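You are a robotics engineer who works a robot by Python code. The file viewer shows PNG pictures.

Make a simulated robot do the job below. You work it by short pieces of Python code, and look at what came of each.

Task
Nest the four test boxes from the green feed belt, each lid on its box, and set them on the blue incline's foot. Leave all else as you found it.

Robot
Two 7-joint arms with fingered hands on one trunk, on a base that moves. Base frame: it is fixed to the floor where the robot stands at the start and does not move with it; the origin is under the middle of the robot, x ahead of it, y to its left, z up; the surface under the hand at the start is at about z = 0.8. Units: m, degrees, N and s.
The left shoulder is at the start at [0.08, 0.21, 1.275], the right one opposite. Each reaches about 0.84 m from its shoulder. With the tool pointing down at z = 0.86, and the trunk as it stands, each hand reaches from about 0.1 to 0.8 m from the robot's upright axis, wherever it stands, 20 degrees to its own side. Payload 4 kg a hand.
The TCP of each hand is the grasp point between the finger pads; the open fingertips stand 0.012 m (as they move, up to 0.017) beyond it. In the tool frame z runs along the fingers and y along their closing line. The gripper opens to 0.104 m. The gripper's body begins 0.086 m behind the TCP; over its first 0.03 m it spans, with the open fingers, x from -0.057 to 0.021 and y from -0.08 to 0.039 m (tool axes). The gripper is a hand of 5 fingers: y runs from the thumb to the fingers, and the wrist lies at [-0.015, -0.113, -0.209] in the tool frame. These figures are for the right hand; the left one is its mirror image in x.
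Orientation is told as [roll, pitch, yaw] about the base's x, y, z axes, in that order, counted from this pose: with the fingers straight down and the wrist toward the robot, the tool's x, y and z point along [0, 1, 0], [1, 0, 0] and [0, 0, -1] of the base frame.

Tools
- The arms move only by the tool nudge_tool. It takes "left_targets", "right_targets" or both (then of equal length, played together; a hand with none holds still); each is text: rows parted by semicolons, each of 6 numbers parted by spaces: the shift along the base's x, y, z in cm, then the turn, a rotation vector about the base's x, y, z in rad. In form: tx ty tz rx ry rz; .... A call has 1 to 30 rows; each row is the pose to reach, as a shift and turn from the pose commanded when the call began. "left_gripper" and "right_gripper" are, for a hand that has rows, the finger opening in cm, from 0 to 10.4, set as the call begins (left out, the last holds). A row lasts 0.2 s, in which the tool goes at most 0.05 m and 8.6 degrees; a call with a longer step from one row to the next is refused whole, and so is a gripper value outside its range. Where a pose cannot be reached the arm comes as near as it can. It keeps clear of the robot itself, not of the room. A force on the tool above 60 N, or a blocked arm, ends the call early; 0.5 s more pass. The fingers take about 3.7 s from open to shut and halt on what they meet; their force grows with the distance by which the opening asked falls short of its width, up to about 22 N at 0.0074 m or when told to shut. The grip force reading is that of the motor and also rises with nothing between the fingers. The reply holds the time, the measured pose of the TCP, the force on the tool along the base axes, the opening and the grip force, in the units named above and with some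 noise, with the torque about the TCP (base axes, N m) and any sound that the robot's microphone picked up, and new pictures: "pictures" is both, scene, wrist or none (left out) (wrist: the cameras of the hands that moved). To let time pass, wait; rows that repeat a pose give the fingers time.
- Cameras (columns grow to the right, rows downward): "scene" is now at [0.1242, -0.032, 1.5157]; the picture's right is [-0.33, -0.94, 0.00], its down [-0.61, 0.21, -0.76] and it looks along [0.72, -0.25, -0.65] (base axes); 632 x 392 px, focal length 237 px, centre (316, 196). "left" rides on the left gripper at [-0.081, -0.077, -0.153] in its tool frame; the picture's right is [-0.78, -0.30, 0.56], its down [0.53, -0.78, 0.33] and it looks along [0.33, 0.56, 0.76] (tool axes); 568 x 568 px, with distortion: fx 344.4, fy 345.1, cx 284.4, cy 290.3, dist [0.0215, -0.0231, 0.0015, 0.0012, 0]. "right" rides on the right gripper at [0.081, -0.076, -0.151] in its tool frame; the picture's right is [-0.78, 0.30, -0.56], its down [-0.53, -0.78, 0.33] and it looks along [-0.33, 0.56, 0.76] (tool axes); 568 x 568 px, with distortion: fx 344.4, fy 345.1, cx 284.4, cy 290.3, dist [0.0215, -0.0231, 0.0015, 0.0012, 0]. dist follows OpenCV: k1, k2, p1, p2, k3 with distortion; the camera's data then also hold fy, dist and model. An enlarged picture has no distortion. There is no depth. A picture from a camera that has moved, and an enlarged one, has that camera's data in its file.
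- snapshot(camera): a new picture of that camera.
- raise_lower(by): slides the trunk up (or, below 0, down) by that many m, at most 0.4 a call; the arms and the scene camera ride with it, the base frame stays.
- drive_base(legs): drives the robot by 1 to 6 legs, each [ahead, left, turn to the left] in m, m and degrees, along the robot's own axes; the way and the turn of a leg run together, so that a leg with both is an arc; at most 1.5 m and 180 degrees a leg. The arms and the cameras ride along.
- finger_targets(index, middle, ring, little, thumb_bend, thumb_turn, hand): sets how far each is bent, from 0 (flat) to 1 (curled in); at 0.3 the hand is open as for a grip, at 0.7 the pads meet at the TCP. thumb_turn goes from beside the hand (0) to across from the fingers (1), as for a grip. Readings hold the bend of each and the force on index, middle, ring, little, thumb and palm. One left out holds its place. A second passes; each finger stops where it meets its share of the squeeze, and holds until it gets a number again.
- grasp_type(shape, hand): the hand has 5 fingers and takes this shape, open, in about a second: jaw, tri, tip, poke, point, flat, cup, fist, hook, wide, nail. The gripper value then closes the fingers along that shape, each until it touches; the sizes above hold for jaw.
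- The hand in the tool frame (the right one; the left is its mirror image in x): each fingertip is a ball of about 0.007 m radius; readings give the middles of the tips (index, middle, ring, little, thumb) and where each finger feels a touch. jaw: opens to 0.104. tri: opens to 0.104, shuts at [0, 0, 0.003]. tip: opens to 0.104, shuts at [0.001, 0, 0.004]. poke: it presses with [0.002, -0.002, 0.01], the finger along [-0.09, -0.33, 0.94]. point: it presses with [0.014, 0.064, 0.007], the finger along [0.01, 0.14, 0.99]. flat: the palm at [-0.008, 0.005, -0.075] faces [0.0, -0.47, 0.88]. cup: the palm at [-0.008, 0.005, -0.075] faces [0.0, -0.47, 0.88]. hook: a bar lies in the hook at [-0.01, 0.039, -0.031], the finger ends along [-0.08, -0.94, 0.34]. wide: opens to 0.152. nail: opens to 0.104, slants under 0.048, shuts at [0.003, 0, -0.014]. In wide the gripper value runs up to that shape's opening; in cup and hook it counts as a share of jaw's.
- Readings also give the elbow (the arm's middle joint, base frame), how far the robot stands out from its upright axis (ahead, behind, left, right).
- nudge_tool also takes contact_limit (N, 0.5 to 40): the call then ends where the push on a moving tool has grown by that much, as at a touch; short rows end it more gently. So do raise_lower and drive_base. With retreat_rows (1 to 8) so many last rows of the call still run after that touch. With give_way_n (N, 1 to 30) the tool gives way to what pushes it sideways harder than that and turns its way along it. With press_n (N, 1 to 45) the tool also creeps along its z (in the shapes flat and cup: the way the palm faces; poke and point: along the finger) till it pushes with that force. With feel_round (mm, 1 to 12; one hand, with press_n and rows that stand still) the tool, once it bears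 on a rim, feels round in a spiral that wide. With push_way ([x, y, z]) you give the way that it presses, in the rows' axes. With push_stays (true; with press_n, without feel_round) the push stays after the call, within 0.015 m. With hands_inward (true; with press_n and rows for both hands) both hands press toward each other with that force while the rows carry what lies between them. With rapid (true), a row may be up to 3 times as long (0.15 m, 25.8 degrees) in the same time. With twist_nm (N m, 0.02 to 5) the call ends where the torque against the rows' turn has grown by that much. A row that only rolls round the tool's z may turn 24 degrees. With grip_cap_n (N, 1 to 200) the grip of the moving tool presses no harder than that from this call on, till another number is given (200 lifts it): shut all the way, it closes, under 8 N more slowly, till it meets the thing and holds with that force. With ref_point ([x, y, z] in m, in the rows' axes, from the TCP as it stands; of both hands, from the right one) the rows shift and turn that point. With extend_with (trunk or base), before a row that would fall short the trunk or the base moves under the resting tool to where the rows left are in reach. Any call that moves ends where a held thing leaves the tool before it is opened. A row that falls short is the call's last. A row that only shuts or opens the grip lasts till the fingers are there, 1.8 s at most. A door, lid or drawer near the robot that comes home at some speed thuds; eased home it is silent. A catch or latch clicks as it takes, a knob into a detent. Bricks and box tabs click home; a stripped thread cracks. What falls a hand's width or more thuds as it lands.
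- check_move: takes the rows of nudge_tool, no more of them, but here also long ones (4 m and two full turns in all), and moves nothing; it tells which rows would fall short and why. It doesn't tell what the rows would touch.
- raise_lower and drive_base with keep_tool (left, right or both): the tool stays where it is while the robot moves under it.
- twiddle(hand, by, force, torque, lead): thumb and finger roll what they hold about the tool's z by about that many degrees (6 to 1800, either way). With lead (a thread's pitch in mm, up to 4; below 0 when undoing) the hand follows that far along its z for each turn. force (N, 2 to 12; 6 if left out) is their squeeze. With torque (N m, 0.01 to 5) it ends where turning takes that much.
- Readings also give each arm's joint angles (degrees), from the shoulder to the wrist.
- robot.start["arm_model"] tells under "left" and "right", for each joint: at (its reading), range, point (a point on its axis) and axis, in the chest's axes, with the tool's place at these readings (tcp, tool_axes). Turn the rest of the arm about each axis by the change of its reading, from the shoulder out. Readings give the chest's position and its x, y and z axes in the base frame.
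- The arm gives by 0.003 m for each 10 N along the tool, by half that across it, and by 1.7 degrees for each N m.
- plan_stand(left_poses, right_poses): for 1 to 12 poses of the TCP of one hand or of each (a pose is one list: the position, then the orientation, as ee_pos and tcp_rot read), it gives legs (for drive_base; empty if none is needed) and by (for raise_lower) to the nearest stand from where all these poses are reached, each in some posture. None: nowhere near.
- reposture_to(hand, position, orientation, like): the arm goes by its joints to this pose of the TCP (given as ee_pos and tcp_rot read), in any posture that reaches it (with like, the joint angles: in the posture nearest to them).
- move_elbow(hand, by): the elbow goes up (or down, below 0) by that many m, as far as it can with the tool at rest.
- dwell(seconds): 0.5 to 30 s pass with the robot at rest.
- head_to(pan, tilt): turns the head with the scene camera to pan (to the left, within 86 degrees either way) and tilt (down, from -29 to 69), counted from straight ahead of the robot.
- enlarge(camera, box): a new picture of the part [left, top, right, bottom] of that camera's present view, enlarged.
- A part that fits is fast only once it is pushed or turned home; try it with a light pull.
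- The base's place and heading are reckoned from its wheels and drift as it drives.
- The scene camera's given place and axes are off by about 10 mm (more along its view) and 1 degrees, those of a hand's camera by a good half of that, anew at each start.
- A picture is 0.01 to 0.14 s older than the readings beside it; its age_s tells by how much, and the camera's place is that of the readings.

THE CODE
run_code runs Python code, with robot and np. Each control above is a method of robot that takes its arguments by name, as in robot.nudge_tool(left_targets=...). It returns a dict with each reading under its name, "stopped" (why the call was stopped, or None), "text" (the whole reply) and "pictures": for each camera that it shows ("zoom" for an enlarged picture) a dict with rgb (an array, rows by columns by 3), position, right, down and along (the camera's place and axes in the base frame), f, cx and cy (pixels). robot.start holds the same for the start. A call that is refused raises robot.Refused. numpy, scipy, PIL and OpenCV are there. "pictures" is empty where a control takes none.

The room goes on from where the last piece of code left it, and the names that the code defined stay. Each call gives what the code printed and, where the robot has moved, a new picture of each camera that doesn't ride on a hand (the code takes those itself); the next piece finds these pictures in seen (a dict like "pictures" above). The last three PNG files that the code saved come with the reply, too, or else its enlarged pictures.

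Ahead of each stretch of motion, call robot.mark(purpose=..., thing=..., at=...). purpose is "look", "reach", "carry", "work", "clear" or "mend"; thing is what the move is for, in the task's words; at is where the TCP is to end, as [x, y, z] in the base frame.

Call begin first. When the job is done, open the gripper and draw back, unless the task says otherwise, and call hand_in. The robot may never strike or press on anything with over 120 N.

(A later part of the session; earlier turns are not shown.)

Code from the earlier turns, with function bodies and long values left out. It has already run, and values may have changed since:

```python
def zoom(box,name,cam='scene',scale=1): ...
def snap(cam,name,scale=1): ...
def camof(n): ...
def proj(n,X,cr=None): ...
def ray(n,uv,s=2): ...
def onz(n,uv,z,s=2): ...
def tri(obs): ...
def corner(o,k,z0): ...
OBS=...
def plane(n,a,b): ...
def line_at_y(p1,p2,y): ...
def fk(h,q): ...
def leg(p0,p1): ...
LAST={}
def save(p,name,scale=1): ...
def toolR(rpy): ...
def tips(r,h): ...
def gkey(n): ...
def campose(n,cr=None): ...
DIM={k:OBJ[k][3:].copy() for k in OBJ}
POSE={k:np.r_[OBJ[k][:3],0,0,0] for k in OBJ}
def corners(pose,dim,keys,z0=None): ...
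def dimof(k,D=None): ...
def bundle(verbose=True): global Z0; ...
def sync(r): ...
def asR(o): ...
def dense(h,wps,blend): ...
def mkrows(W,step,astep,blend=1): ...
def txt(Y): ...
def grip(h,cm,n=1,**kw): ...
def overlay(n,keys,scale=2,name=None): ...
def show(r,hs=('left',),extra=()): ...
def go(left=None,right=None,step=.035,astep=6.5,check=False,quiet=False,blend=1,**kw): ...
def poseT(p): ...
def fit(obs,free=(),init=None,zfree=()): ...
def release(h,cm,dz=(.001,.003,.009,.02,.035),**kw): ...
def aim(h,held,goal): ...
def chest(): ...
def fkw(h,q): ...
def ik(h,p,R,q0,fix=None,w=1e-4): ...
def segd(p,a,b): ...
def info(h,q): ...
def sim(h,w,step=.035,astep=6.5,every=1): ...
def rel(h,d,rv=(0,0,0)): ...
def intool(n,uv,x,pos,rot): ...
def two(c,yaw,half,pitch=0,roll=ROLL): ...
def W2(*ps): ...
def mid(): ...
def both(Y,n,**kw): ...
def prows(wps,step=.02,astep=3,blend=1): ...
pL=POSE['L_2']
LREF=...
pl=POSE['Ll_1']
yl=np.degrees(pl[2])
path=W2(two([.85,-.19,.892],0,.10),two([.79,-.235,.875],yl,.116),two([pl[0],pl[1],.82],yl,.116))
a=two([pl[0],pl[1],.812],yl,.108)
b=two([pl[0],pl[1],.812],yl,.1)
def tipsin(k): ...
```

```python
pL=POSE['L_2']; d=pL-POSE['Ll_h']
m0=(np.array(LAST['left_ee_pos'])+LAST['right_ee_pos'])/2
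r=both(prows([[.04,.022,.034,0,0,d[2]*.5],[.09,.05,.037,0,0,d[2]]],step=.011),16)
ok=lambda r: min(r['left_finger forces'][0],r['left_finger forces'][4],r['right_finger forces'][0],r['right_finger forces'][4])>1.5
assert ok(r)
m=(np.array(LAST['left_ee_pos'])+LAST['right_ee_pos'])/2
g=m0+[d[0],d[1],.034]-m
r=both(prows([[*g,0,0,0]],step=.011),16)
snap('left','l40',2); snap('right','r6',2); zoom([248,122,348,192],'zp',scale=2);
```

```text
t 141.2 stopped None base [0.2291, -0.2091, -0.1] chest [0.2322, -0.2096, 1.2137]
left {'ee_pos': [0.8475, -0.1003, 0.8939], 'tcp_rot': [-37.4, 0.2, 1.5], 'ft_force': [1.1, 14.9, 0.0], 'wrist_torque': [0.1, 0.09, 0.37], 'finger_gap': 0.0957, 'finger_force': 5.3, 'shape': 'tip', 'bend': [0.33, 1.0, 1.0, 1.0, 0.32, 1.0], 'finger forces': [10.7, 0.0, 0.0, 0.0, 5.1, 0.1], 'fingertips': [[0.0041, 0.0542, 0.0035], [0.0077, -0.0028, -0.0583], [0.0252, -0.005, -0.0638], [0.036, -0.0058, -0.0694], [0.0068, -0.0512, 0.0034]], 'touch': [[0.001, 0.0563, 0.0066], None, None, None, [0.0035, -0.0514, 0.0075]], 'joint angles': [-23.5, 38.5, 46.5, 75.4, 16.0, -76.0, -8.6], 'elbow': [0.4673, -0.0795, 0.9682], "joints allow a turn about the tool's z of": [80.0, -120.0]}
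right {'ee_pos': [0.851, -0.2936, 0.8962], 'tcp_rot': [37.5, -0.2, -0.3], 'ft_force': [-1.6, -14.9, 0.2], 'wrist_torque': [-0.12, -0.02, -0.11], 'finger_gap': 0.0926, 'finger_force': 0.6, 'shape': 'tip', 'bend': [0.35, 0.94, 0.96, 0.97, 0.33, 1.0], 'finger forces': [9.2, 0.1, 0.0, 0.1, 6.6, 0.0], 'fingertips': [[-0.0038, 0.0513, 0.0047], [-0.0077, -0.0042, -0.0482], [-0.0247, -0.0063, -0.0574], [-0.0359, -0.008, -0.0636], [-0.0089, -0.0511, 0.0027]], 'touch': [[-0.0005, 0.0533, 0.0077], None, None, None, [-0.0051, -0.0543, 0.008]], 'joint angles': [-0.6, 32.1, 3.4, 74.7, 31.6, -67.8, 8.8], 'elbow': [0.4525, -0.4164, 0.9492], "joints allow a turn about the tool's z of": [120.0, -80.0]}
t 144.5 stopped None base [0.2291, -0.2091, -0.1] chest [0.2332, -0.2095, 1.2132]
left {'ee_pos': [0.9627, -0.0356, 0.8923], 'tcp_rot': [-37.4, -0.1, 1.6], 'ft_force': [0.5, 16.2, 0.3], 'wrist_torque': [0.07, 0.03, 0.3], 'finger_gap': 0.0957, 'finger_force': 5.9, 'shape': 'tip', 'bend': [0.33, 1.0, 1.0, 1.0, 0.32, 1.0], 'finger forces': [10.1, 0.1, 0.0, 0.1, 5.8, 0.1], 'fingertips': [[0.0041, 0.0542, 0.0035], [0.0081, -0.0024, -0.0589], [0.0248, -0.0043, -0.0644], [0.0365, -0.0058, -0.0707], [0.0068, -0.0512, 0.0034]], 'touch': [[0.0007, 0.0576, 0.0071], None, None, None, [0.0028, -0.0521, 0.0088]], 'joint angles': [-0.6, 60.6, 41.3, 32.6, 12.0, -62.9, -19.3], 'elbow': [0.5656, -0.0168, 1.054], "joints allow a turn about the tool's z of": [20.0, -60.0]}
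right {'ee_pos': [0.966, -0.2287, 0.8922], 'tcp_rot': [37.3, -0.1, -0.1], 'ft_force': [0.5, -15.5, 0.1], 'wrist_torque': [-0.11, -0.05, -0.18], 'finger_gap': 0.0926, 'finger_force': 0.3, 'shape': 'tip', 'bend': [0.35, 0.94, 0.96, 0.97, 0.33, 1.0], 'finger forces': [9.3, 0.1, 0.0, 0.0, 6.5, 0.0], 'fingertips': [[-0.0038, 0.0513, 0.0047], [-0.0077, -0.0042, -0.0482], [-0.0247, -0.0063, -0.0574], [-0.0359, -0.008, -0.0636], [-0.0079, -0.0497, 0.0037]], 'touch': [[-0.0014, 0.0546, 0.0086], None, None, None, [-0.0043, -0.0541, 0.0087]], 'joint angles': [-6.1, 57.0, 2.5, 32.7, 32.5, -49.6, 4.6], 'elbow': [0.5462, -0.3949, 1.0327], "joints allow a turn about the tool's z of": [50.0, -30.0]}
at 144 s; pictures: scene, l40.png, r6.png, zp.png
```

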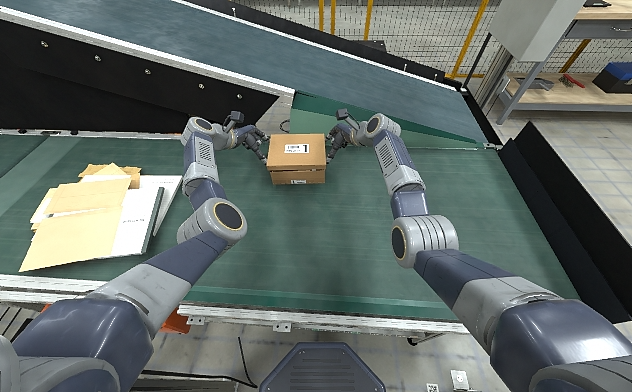

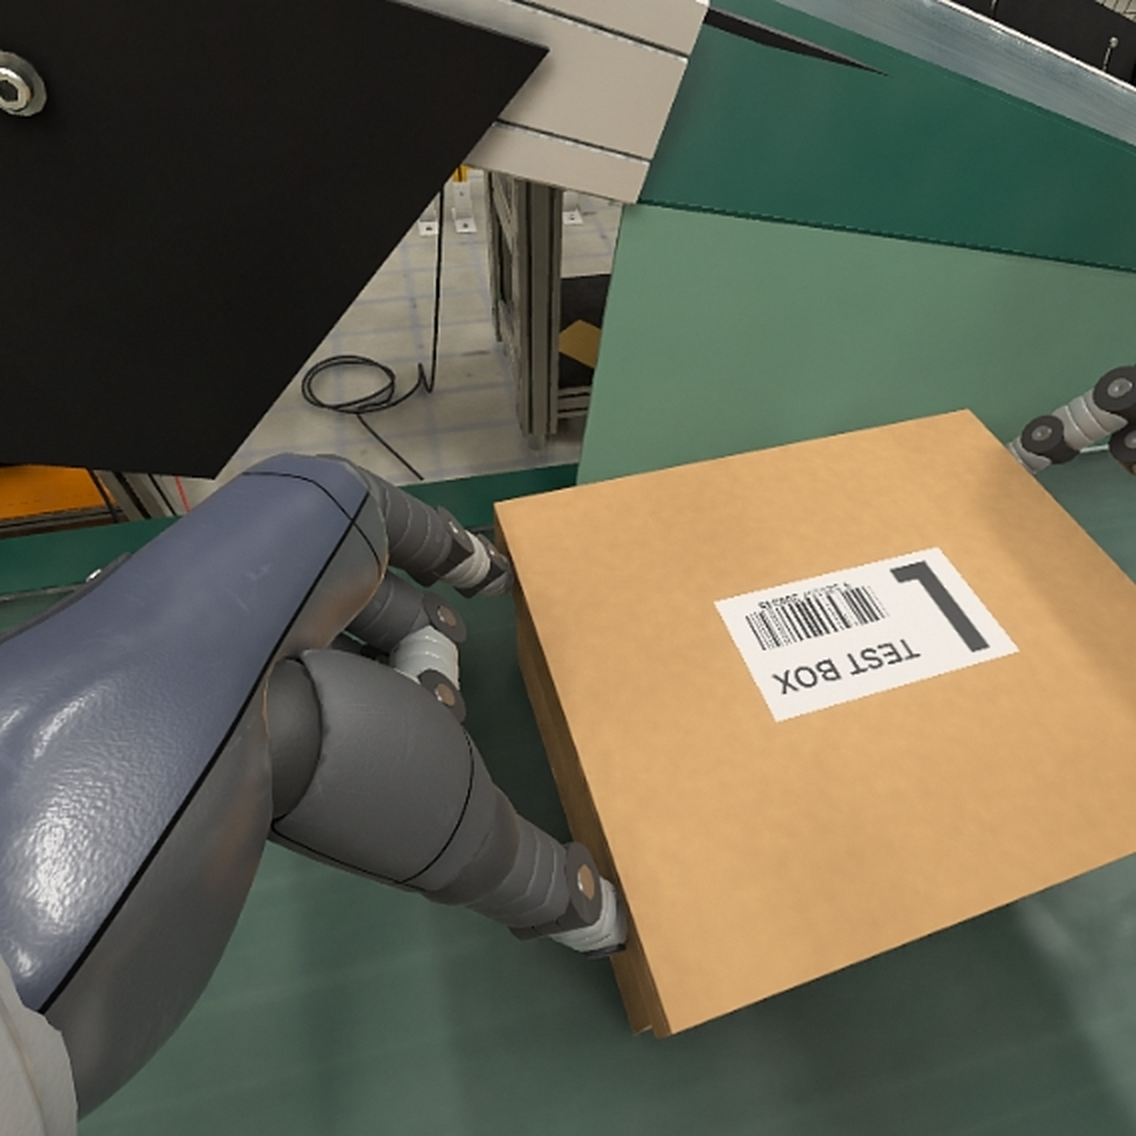

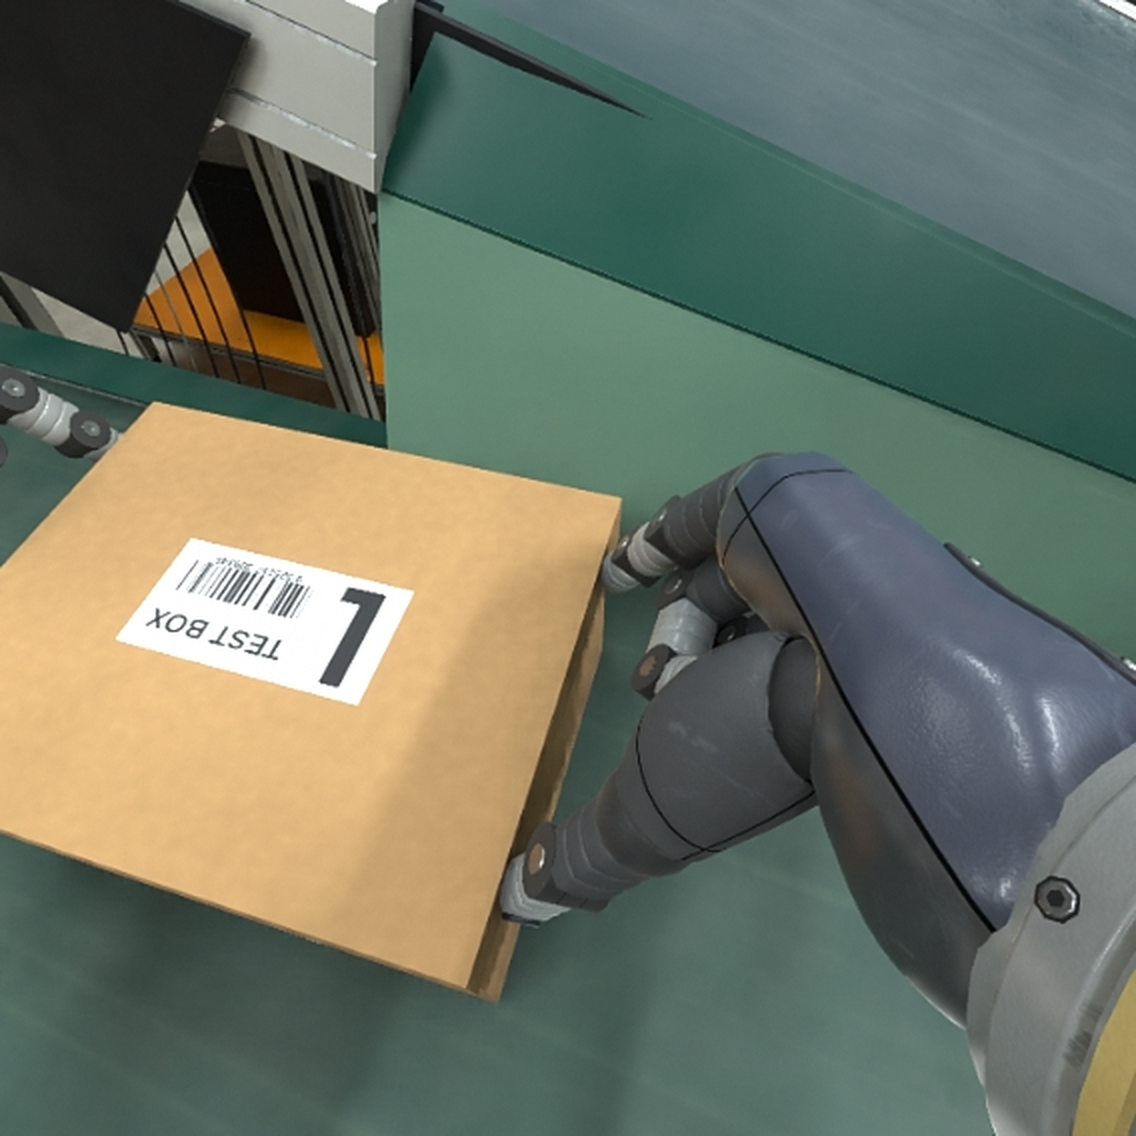

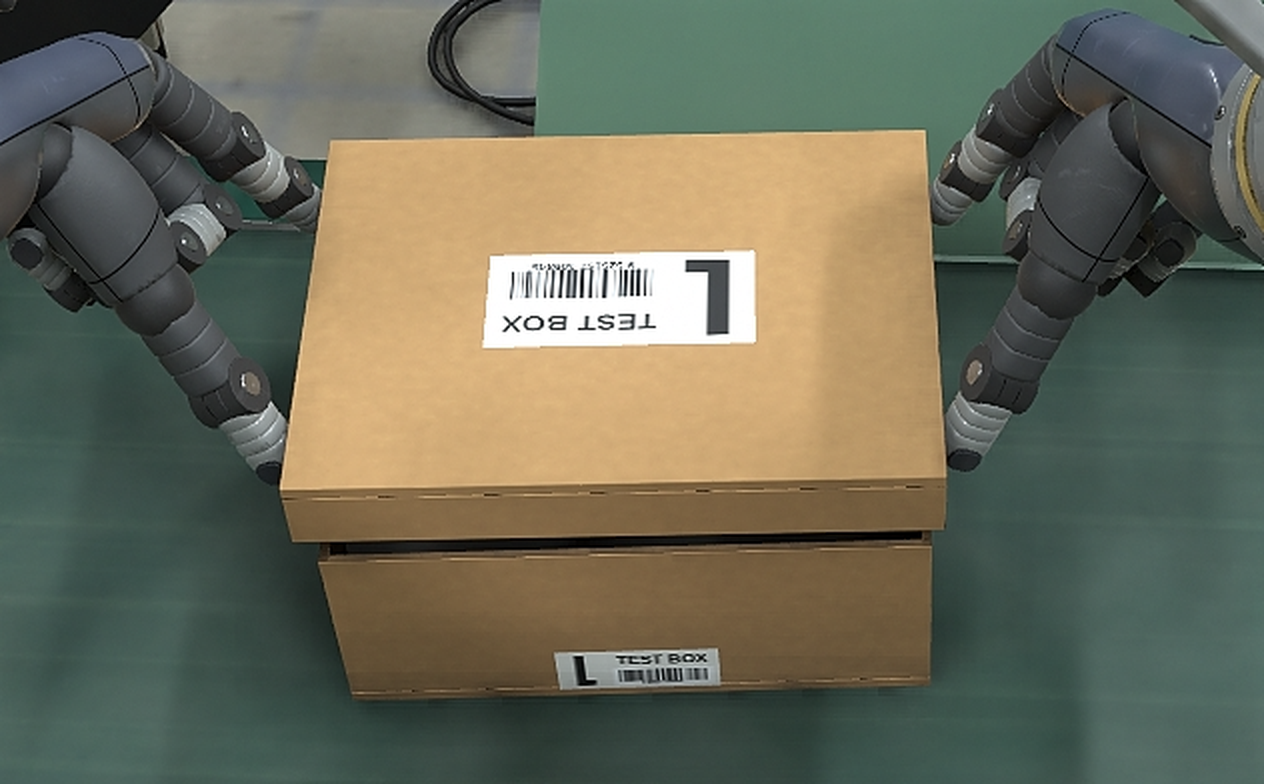

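```python
LZ=dict(tNR=(932,544),tNL=(318,562),bNL=(353,700),bNR=(930,686))
fit({'L_2':{**LREF,'zp':LZ,'l40':dict(bNL=(636,1035)),'r6':dict(bNR=(498,1003))},
 'Ll_h':{'l40':dict(tFL=(494,503),tFR=(968,409),tNL=(671,1035)),'r6':dict(tFL=(154,402),tFR=(621,498),tNR=(465,987)),
 'zp':dict(tFL=(330,141),tFR=(924,129),tNR=(946,478),tNL=(279,491),bNL=(293,542),bNR=(944,529))}},free=['Ll_h'],init={'Ll_h':[.962,-.134,0.02,.075,0,0]})
def gaps(): print(corners(POSE['Ll_h'],DIM['Ll']-[.006,.006,0],['bFL','bFR','bNL','bNR'])-corners(POSE['L_2'],dimof('L_2'),['tFL','tFR','tNL','tNR']))
gaps()
```

```text
[('L_2', 'zl', 1.6), ('L_2', 'l35', 1.0), ('L_2', 'r3', 0.4), ('L_2', 'zn', 1.4), ('L_2', 'l36', 1.1), ('L_2', 'r4', 1.3), ('L_2', 'zp', 2.0), ('L_2', 'l40', 1.3), ('L_2', 'r6', 0.4), ('Ll_h', 'l40', 1.3), ('Ll_h', 'r6', 1.0), ('Ll_h', 'zp', 0.8)]
L_2 [ 0.9619 -0.1343 -0.    ] rpy [0.01 0.1  1.33] sd [0.0004 0.0004 0.0002] [0.05 0.05 0.07]
Ll_h [ 0.9627 -0.1333  0.0744] rpy [ 0.64 -1.12  1.38] sd [0.0004 0.0004 0.0004] [0.12 0.16 0.08]
[[ 0.0014  0.0022  0.0151]
 [ 0.0017  0.      0.0131]
 [-0.0005  0.0021  0.012 ]
 [-0.0002 -0.0001  0.01  ]]
at 144 s; pictures: none, as the robot has not moved
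```

```python
d=POSE['L_2']-POSE['Ll_h']
r=both(prows([[d[0]+.0003,d[1]+.0002,-.0085,d[4],d[5],d[2]]],step=.004),16)
snap('left','l41',2); snap('right','r7',2); zoom([248,122,348,192],'zq',scale=2);
```

```text
t 145.8 stopped None base [0.2291, -0.2091, -0.1] chest [0.2333, -0.2095, 1.2132]
left {'ee_pos': [0.9631, -0.0355, 0.8829], 'tcp_rot': [-37.9, 0.9, 1.5], 'ft_force': [-0.3, 16.0, -0.9], 'wrist_torque': [0.13, 0.05, 0.31], 'finger_gap': 0.0957, 'finger_force': 5.7, 'shape': 'tip', 'bend': [0.33, 1.0, 1.0, 1.0, 0.32, 1.0], 'finger forces': [10.2, 0.0, 0.0, 0.0, 5.6, 0.1], 'fingertips': [[0.0041, 0.0542, 0.0035], [0.0081, -0.0024, -0.0589], [0.0248, -0.0043, -0.0644], [0.0365, -0.0058, -0.0707], [0.0068, -0.0512, 0.0034]], 'touch': [[0.0006, 0.0577, 0.0066], None, None, None, [0.0026, -0.0537, 0.008]], 'joint angles': [0.7, 61.4, 41.2, 28.9, 12.0, -61.6, -19.6], 'elbow': [0.5628, -0.0104, 1.0561], "joints allow a turn about the tool's z of": [20.0, -60.0]}
right {'ee_pos': [0.9664, -0.2303, 0.8859], 'tcp_rot': [36.7, 1.1, -0.2], 'ft_force': [0.4, -16.4, 0.1], 'wrist_torque': [-0.15, -0.07, -0.26], 'finger_gap': 0.0926, 'finger_force': 0.9, 'shape': 'tip', 'bend': [0.35, 0.94, 0.96, 0.97, 0.33, 1.0], 'finger forces': [9.8, 0.0, 0.0, 0.1, 5.8, 0.0], 'fingertips': [[-0.0048, 0.0522, 0.0048], [-0.0077, -0.0042, -0.0482], [-0.0247, -0.0063, -0.0574], [-0.0359, -0.008, -0.0636], [-0.0079, -0.0497, 0.0037]], 'touch': [[-0.0003, 0.056, 0.0081], None, None, None, [-0.0042, -0.053, 0.0077]], 'joint angles': [-6.1, 57.9, 2.2, 30.3, 31.9, -49.2, 4.8], 'elbow': [0.5471, -0.3941, 1.0389], "joints allow a turn about the tool's z of": [50.0, -20.0]}
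at 146 s; pictures: scene, l41.png, r7.png, zq.png
```

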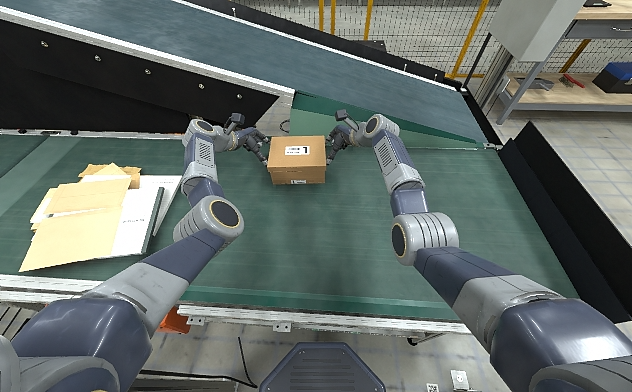

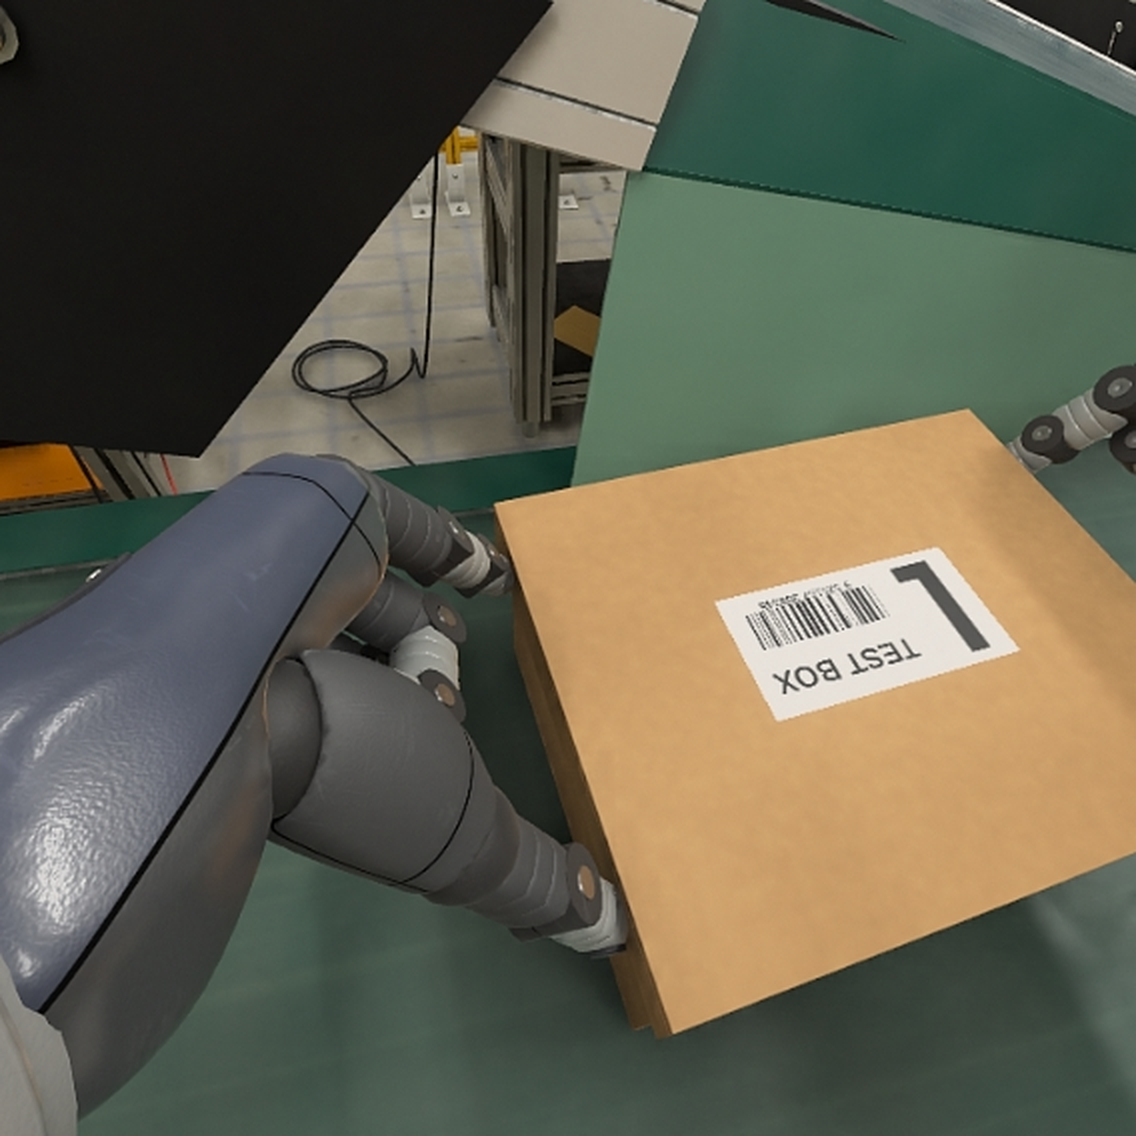

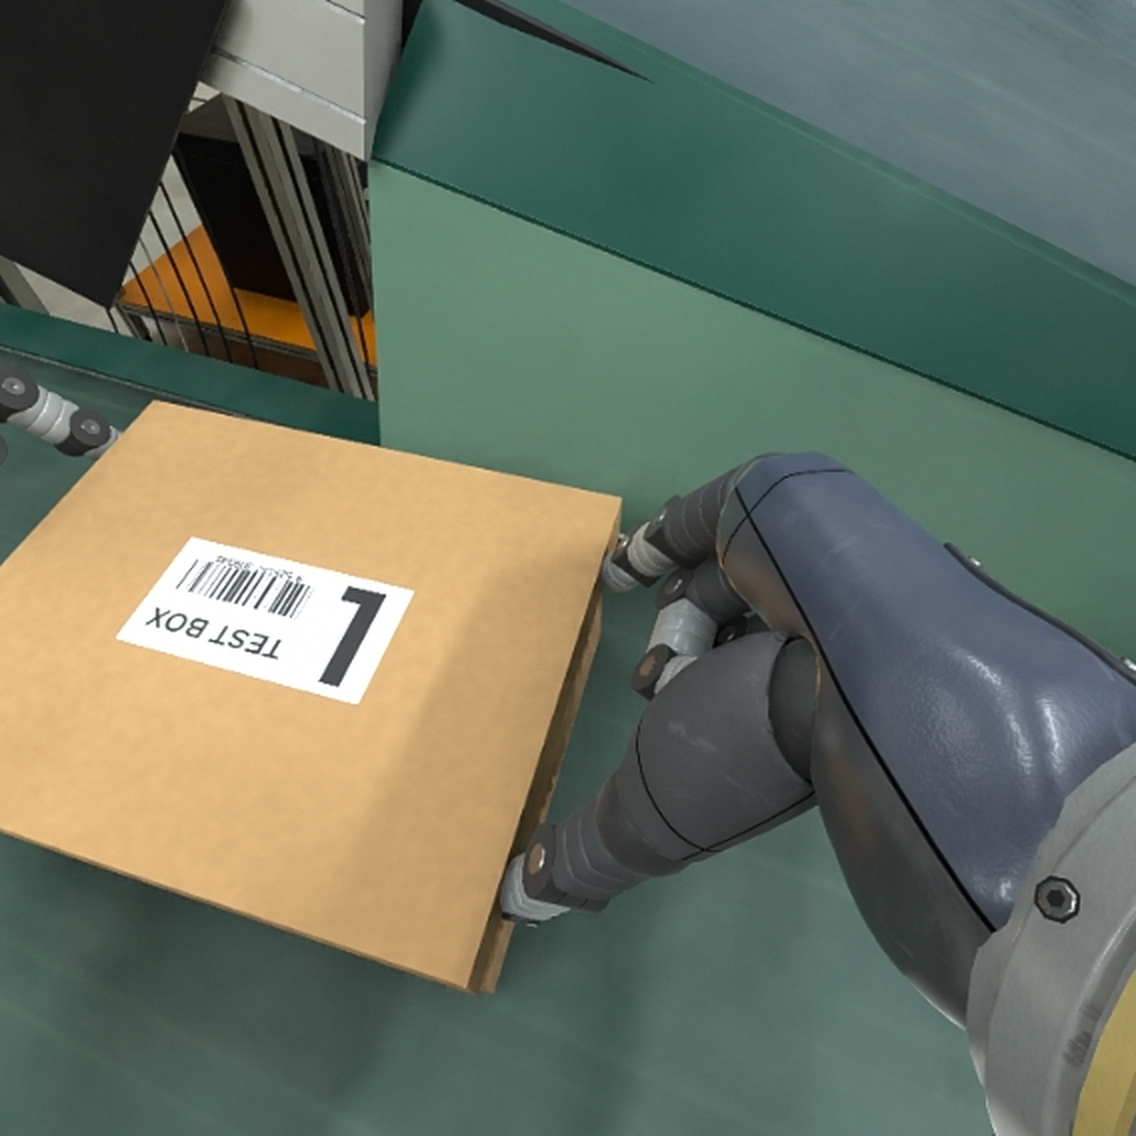

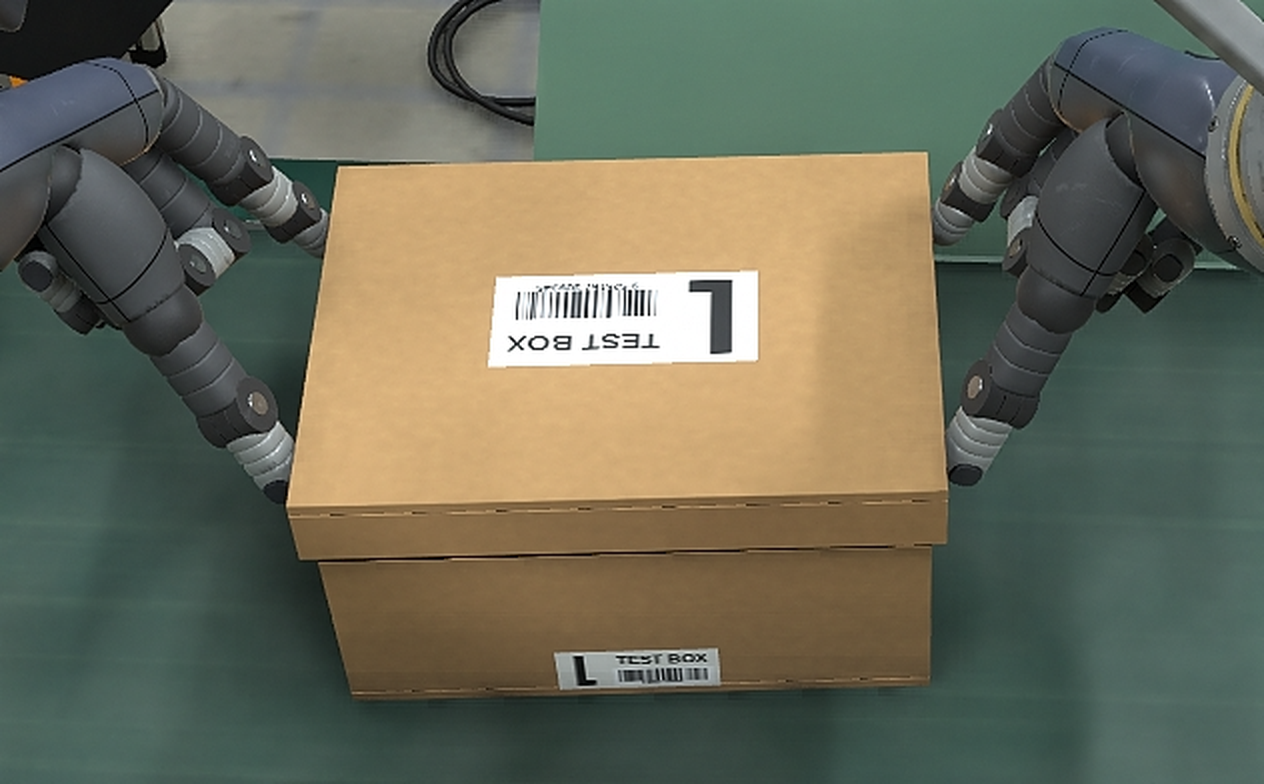

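```python
LZ=dict(bNL=(353,700),bNR=(930,686))
fit({'L_2':{**LREF,'zq':LZ,'l41':dict(bNL=(634,1031)),'r7':dict(bNR=(493,995))},
 'Ll_h':{'l41':dict(tFL=(494,503),tFR=(968,409),tNL=(672,1035)),'r7':dict(tFL=(154,401),tFR=(621,498),tNR=(466,987)),
 'zq':dict(tFL=(338,167),tFR=(927,152),tNR=(947,491),tNL=(286,508),bNL=(300,561),bNR=(946,543))}},free=['Ll_h'])
gaps()
```

```text
[('L_2', 'zl', 1.6), ('L_2', 'l35', 1.0), ('L_2', 'r3', 0.3), ('L_2', 'zn', 1.1), ('L_2', 'l36', 1.0), ('L_2', 'r4', 1.4), ('L_2', 'zq', 1.7), ('L_2', 'l41', 0.8), ('L_2', 'r7', 0.4), ('Ll_h', 'l41', 1.5), ('Ll_h', 'r7', 0.6), ('Ll_h', 'zq', 1.2)]
L_2 [ 0.9621 -0.1344 -0.    ] rpy [0.01 0.12 1.31] sd [0.0004 0.0004 0.0002] [0.05 0.05 0.07]
Ll_h [ 0.9628 -0.1343  0.0665] rpy [0.12 0.03 1.28] sd [0.0004 0.0004 0.0004] [0.12 0.16 0.08]
[[ 0.0015  0.0012  0.0049]
 [ 0.0015 -0.001   0.0045]
 [-0.0004  0.0012  0.0047]
 [-0.0004 -0.001   0.0043]]
at 146 s; pictures: none, as the robot has not moved
```

```python
r=both(prows([[-.001,0,-.002,0,0,0],[-.001,0,-.010,0,0,0]],step=.003,blend=0),16)
fz=r['left_ft_force'][2]+r['right_ft_force'][2]; print(fz)
if fz<5: r=both(prows([[0,0,-.013,0,0,0]],step=.0035),14)
zoom([248,122,348,192],'zr',scale=2); snap('left','l42',2); snap('right','r8',2);
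```

```text
t 147.0 stopped None base [0.2291, -0.2091, -0.1] chest [0.2334, -0.2094, 1.2132]
left {'ee_pos': [0.9629, -0.0367, 0.8729], 'tcp_rot': [-37.8, 0.9, 1.4], 'ft_force': [0.5, 15.3, 0.0], 'wrist_torque': [0.08, 0.05, 0.3], 'finger_gap': 0.0957, 'finger_force': 5.7, 'shape': 'tip', 'bend': [0.33, 1.0, 1.0, 1.0, 0.32, 1.0], 'finger forces': [10.1, 0.0, 0.1, 0.0, 5.3, 0.0], 'fingertips': [[0.0041, 0.0542, 0.0035], [0.0081, -0.0024, -0.0589], [0.0248, -0.0043, -0.0644], [0.0365, -0.0058, -0.0707], [0.0068, -0.0512, 0.0034]], 'touch': [[0.0012, 0.0576, 0.0073], None, None, None, [0.0012, -0.0518, 0.0083]], 'joint angles': [1.0, 60.9, 41.4, 27.7, 12.4, -60.3, -20.7], 'elbow': [0.5627, -0.0088, 1.0519], "joints allow a turn about the tool's z of": [20.0, -60.0]}
right {'ee_pos': [0.9646, -0.2306, 0.8759], 'tcp_rot': [36.7, 1.1, -0.2], 'ft_force': [-0.9, -15.4, -0.6], 'wrist_torque': [-0.17, -0.07, -0.21], 'finger_gap': 0.0926, 'finger_force': 0.5, 'shape': 'tip', 'bend': [0.35, 0.94, 0.96, 0.97, 0.33, 1.0], 'finger forces': [9.5, 0.0, 0.0, 0.0, 6.1, 0.0], 'fingertips': [[-0.0048, 0.0522, 0.0048], [-0.0077, -0.0042, -0.0482], [-0.0247, -0.0063, -0.0574], [-0.0359, -0.008, -0.0636], [-0.0079, -0.0497, 0.0037]], 'touch': [[-0.0007, 0.055, 0.0079], None, None, None, [-0.0047, -0.0537, 0.0079]], 'joint angles': [-6.2, 57.5, 2.4, 29.3, 32.4, -48.1, 3.8], 'elbow': [0.5517, -0.3923, 1.0359], "joints allow a turn about the tool's z of": [50.0, -20.0]}
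-0.6
t 148.7 stopped None base [0.2291, -0.2091, -0.1] chest [0.2328, -0.2094, 1.2132]
left {'ee_pos': [0.9627, -0.0363, 0.8617], 'tcp_rot': [-37.9, 0.9, 1.4], 'ft_force': [-0.5, 13.6, -0.2], 'wrist_torque': [0.07, -0.05, 0.22], 'finger_gap': 0.0957, 'finger_force': 5.9, 'shape': 'tip', 'bend': [0.33, 1.0, 1.0, 1.0, 0.32, 1.0], 'finger forces': [8.7, 0.1, 0.1, 0.1, 4.9, 0.1], 'fingertips': [[0.0041, 0.0542, 0.0035], [0.0081, -0.0024, -0.0589], [0.0248, -0.0043, -0.0644], [0.0365, -0.0058, -0.0707], [0.0057, -0.0513, 0.0037]], 'touch': [[0.0004, 0.0567, 0.0065], None, None, None, [0.0014, -0.0526, 0.0079]], 'joint angles': [2.1, 61.0, 41.6, 24.5, 13.1, -58.1, -22.5], 'elbow': [0.5606, -0.0061, 1.0541], "joints allow a turn about the tool's z of": [10.0, -60.0]}
right {'ee_pos': [0.965, -0.2298, 0.8647], 'tcp_rot': [36.8, 0.9, -0.1], 'ft_force': [-0.8, -13.6, 0.7], 'wrist_torque': [-0.09, -0.14, -0.17], 'finger_gap': 0.0926, 'finger_force': 0.5, 'shape': 'tip', 'bend': [0.35, 0.94, 0.96, 0.97, 0.33, 1.0], 'finger forces': [8.4, 0.1, 0.0, 0.0, 5.3, 0.1], 'fingertips': [[-0.0048, 0.0522, 0.0048], [-0.0077, -0.0042, -0.0482], [-0.0247, -0.0063, -0.0574], [-0.0359, -0.008, -0.0636], [-0.0073, -0.0505, 0.0034]], 'touch': [[-0.0012, 0.0551, 0.008], None, None, None, [-0.0032, -0.0527, 0.0087]], 'joint angles': [-6.2, 57.7, 3.0, 26.4, 33.8, -45.9, 1.2], 'elbow': [0.5522, -0.3915, 1.0365], "joints allow a turn about the tool's z of": [40.0, -20.0]}
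at 149 s; pictures: scene, zr.png, l42.png, r8.png
```

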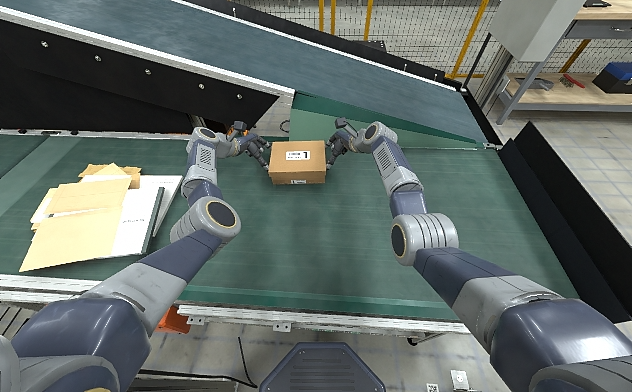

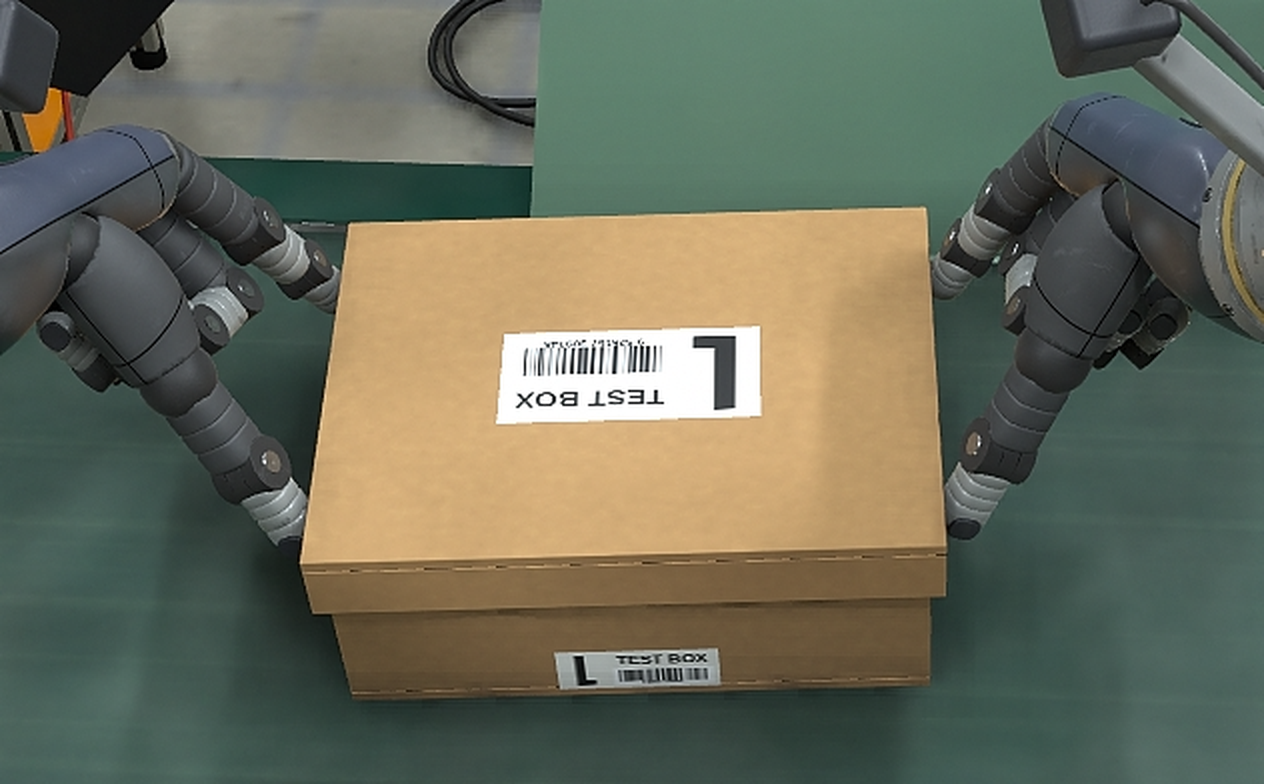

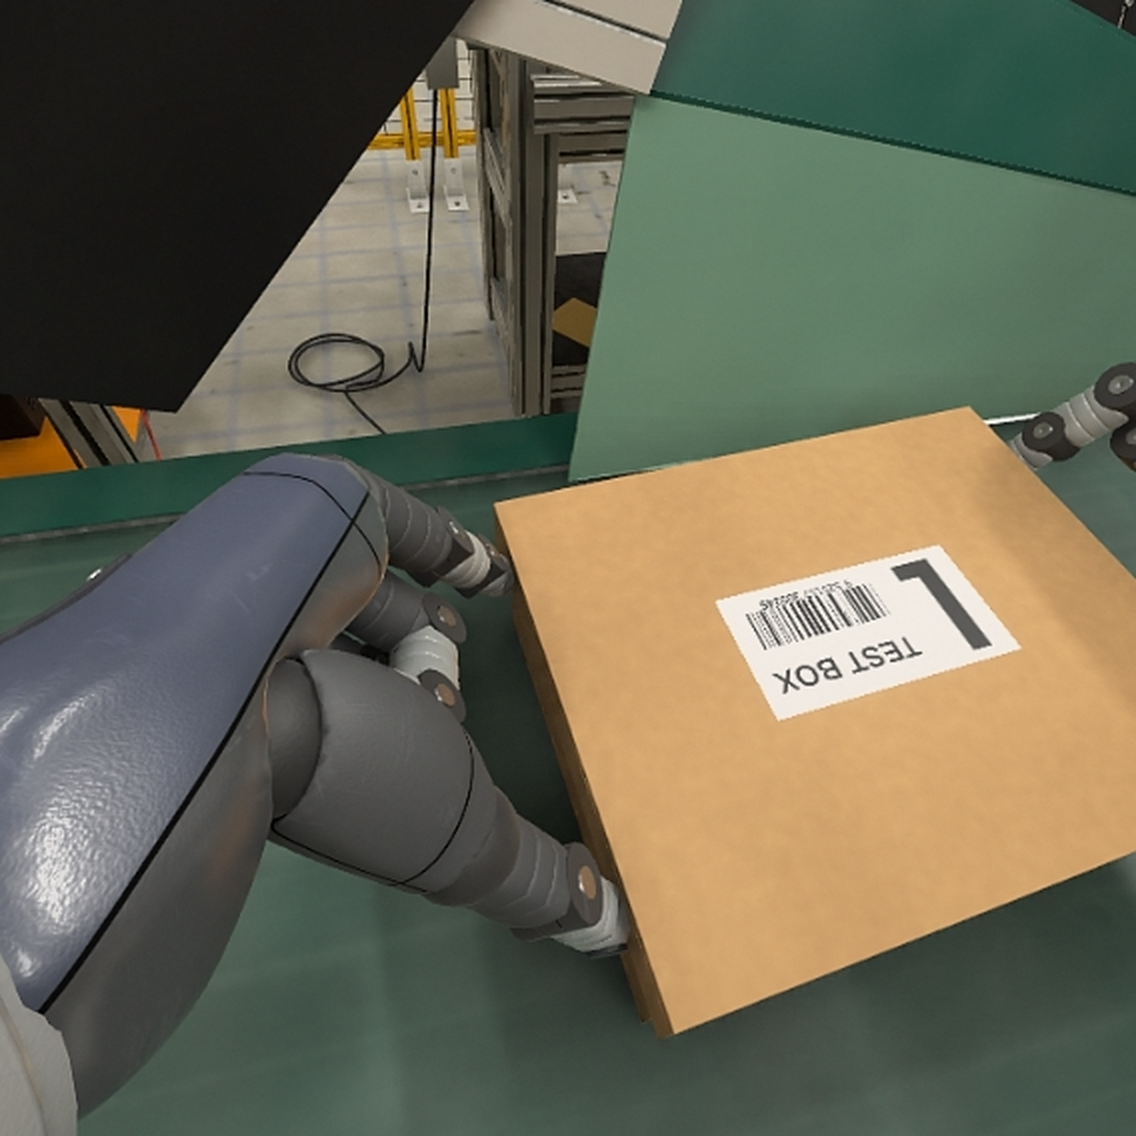

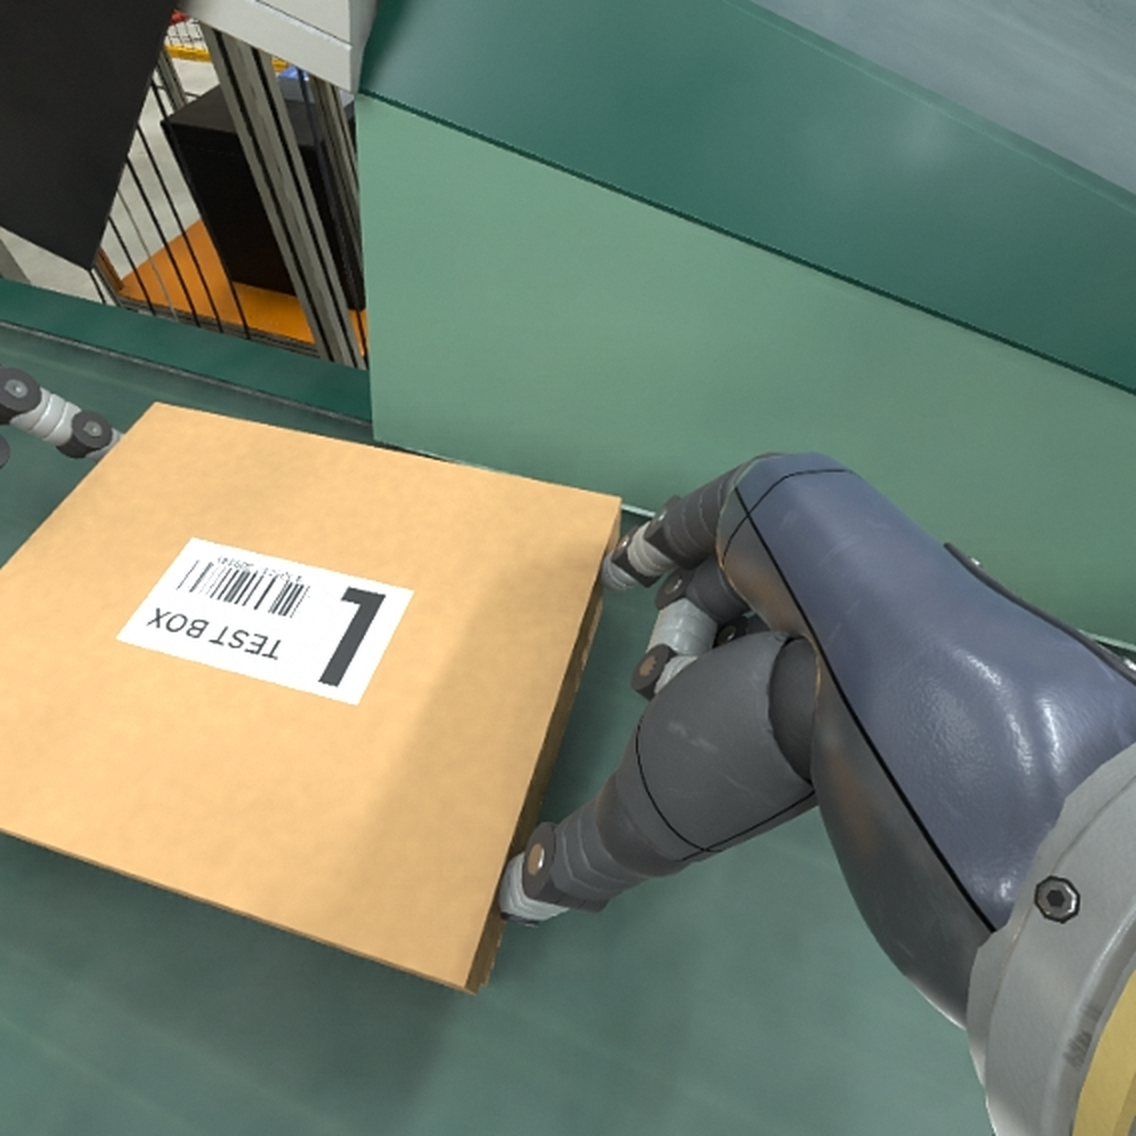

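```python
robot.mark(purpose='work',thing='lid of test box L',at=[.965,-.23,.863])
r=both(prows([[0,0,-.0025,0,0,0]],step=.0015,blend=0),12)
pL=POSE['L_2']; yL=np.degrees(pL[2])
robot.mark(purpose='reach',thing='nested test boxes',at=[pL[0],pL[1]-.097,.824])
r=robot.nudge_tool(left_targets='0 0.8 0.1 0 0 0; 0 1.8 0.1 0 -0.016 0',right_targets='0 -0.8 0.1 0 0 0; 0 -1.8 0 0.012 -0.016 0.02',left_gripper=10.4,right_gripper=10.4); show(r,('left','right')); sync(r)
zoom([248,122,348,192],'zs',scale=2)
robot.mark(purpose='look',thing="way to the blue incline's foot",at=list(r['right_ee_pos']))
r=robot.head_to(pan=-86,tilt=28); save(r['pictures']['scene'],'s5',2)
```

```text
t 149.4 stopped None base [0.2291, -0.2091, -0.1] chest [0.2333, -0.2096, 1.2148]
left {'ee_pos': [0.9626, -0.0358, 0.8596], 'tcp_rot': [-38.0, 0.8, 1.2], 'ft_force': [0.2, 13.9, 2.9], 'wrist_torque': [0.08, -0.01, 0.21], 'finger_gap': 0.0957, 'finger_force': 6.0, 'shape': 'tip', 'bend': [0.33, 1.0, 1.0, 1.0, 0.32, 1.0], 'finger forces': [8.0, 0.0, 0.0, 0.1, 4.9, 0.0], 'fingertips': [[0.0041, 0.0542, 0.0035], [0.0081, -0.0024, -0.0589], [0.0248, -0.0043, -0.0644], [0.0365, -0.0058, -0.0707], [0.0057, -0.0513, 0.0037]], 'touch': [[0.0008, 0.0568, 0.006], None, None, None, [0.0015, -0.0522, 0.0083]], 'joint angles': [2.4, 61.1, 41.6, 23.9, 13.4, -57.8, -23.0], 'elbow': [0.5651, -0.0002, 1.0585], "joints allow a turn about the tool's z of": [10.0, -60.0]}
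right {'ee_pos': [0.9651, -0.2307, 0.8629], 'tcp_rot': [36.8, 0.9, 0.0], 'ft_force': [-0.3, -13.7, 1.7], 'wrist_torque': [-0.13, -0.13, -0.11], 'finger_gap': 0.0926, 'finger_force': 0.1, 'shape': 'tip', 'bend': [0.35, 0.94, 0.96, 0.97, 0.33, 1.0], 'finger forces': [7.4, 0.0, 0.0, 0.0, 5.3, 0.0], 'fingertips': [[-0.0048, 0.0522, 0.0048], [-0.0077, -0.0042, -0.0482], [-0.0247, -0.0063, -0.0574], [-0.0359, -0.008, -0.0636], [-0.0073, -0.0505, 0.0034]], 'touch': [[-0.0009, 0.0545, 0.0074], None, None, None, [-0.0044, -0.0534, 0.0069]], 'joint angles': [-6.2, 57.7, 3.2, 26.1, 34.0, -45.7, 0.7], 'elbow': [0.5522, -0.3935, 1.0393], "joints allow a turn about the tool's z of": [40.0, -20.0]}
t 151.1 stopped None base [0.2291, -0.2091, -0.1] chest [0.2342, -0.2096, 1.2146]
left {'ee_pos': [0.9598, -0.0261, 0.8567], 'tcp_rot': [-38.8, 0.5, 0.3], 'ft_force': [-0.4, 0.9, -0.2], 'wrist_torque': [-0.04, 0.01, -0.01], 'finger_gap': 0.1016, 'finger_force': 0.0, 'shape': 'tip', 'bend': [0.3, 0.93, 0.95, 0.96, 0.32, 0.98], 'finger forces': [0.1, 0.1, 0.0, 0.0, 0.0, 0.0], 'fingertips': [[0.0003, 0.0581, 0.0021], [0.0078, -0.0027, -0.0468], [0.025, -0.0069, -0.0561], [0.0354, -0.0075, -0.0624], [-0.0001, -0.0603, 0.0024]], 'joint angles': [4.4, 61.5, 42.0, 21.9, 14.6, -58.6, -25.7], 'elbow': [0.5687, 0.0067, 1.0564], "joints allow a turn about the tool's z of": [10.0, -60.0]}
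right {'ee_pos': [0.9615, -0.2417, 0.8618], 'tcp_rot': [38.0, 0.1, 1.8], 'ft_force': [-0.1, 0.1, -0.6], 'wrist_torque': [0.01, -0.02, 0.05], 'finger_gap': 0.0952, 'finger_force': 0.0, 'shape': 'tip', 'bend': [0.31, 0.93, 0.95, 0.96, 0.31, 0.97], 'finger forces': [0.0, 0.0, 0.0, 0.1, 0.1, 0.1], 'fingertips': [[-0.0002, 0.0585, 0.0017], [-0.0082, -0.0038, -0.0472], [-0.0248, -0.0073, -0.0564], [-0.0363, -0.0079, -0.062], [0.0, -0.0594, 0.0019]], 'joint angles': [-4.6, 56.7, 4.5, 27.0, 37.2, -47.6, -4.6], 'elbow': [0.549, -0.4006, 1.0327], "joints allow a turn about the tool's z of": [50.0, -20.0]}
at 153 s; pictures: scene, zs.png, s5.png
```

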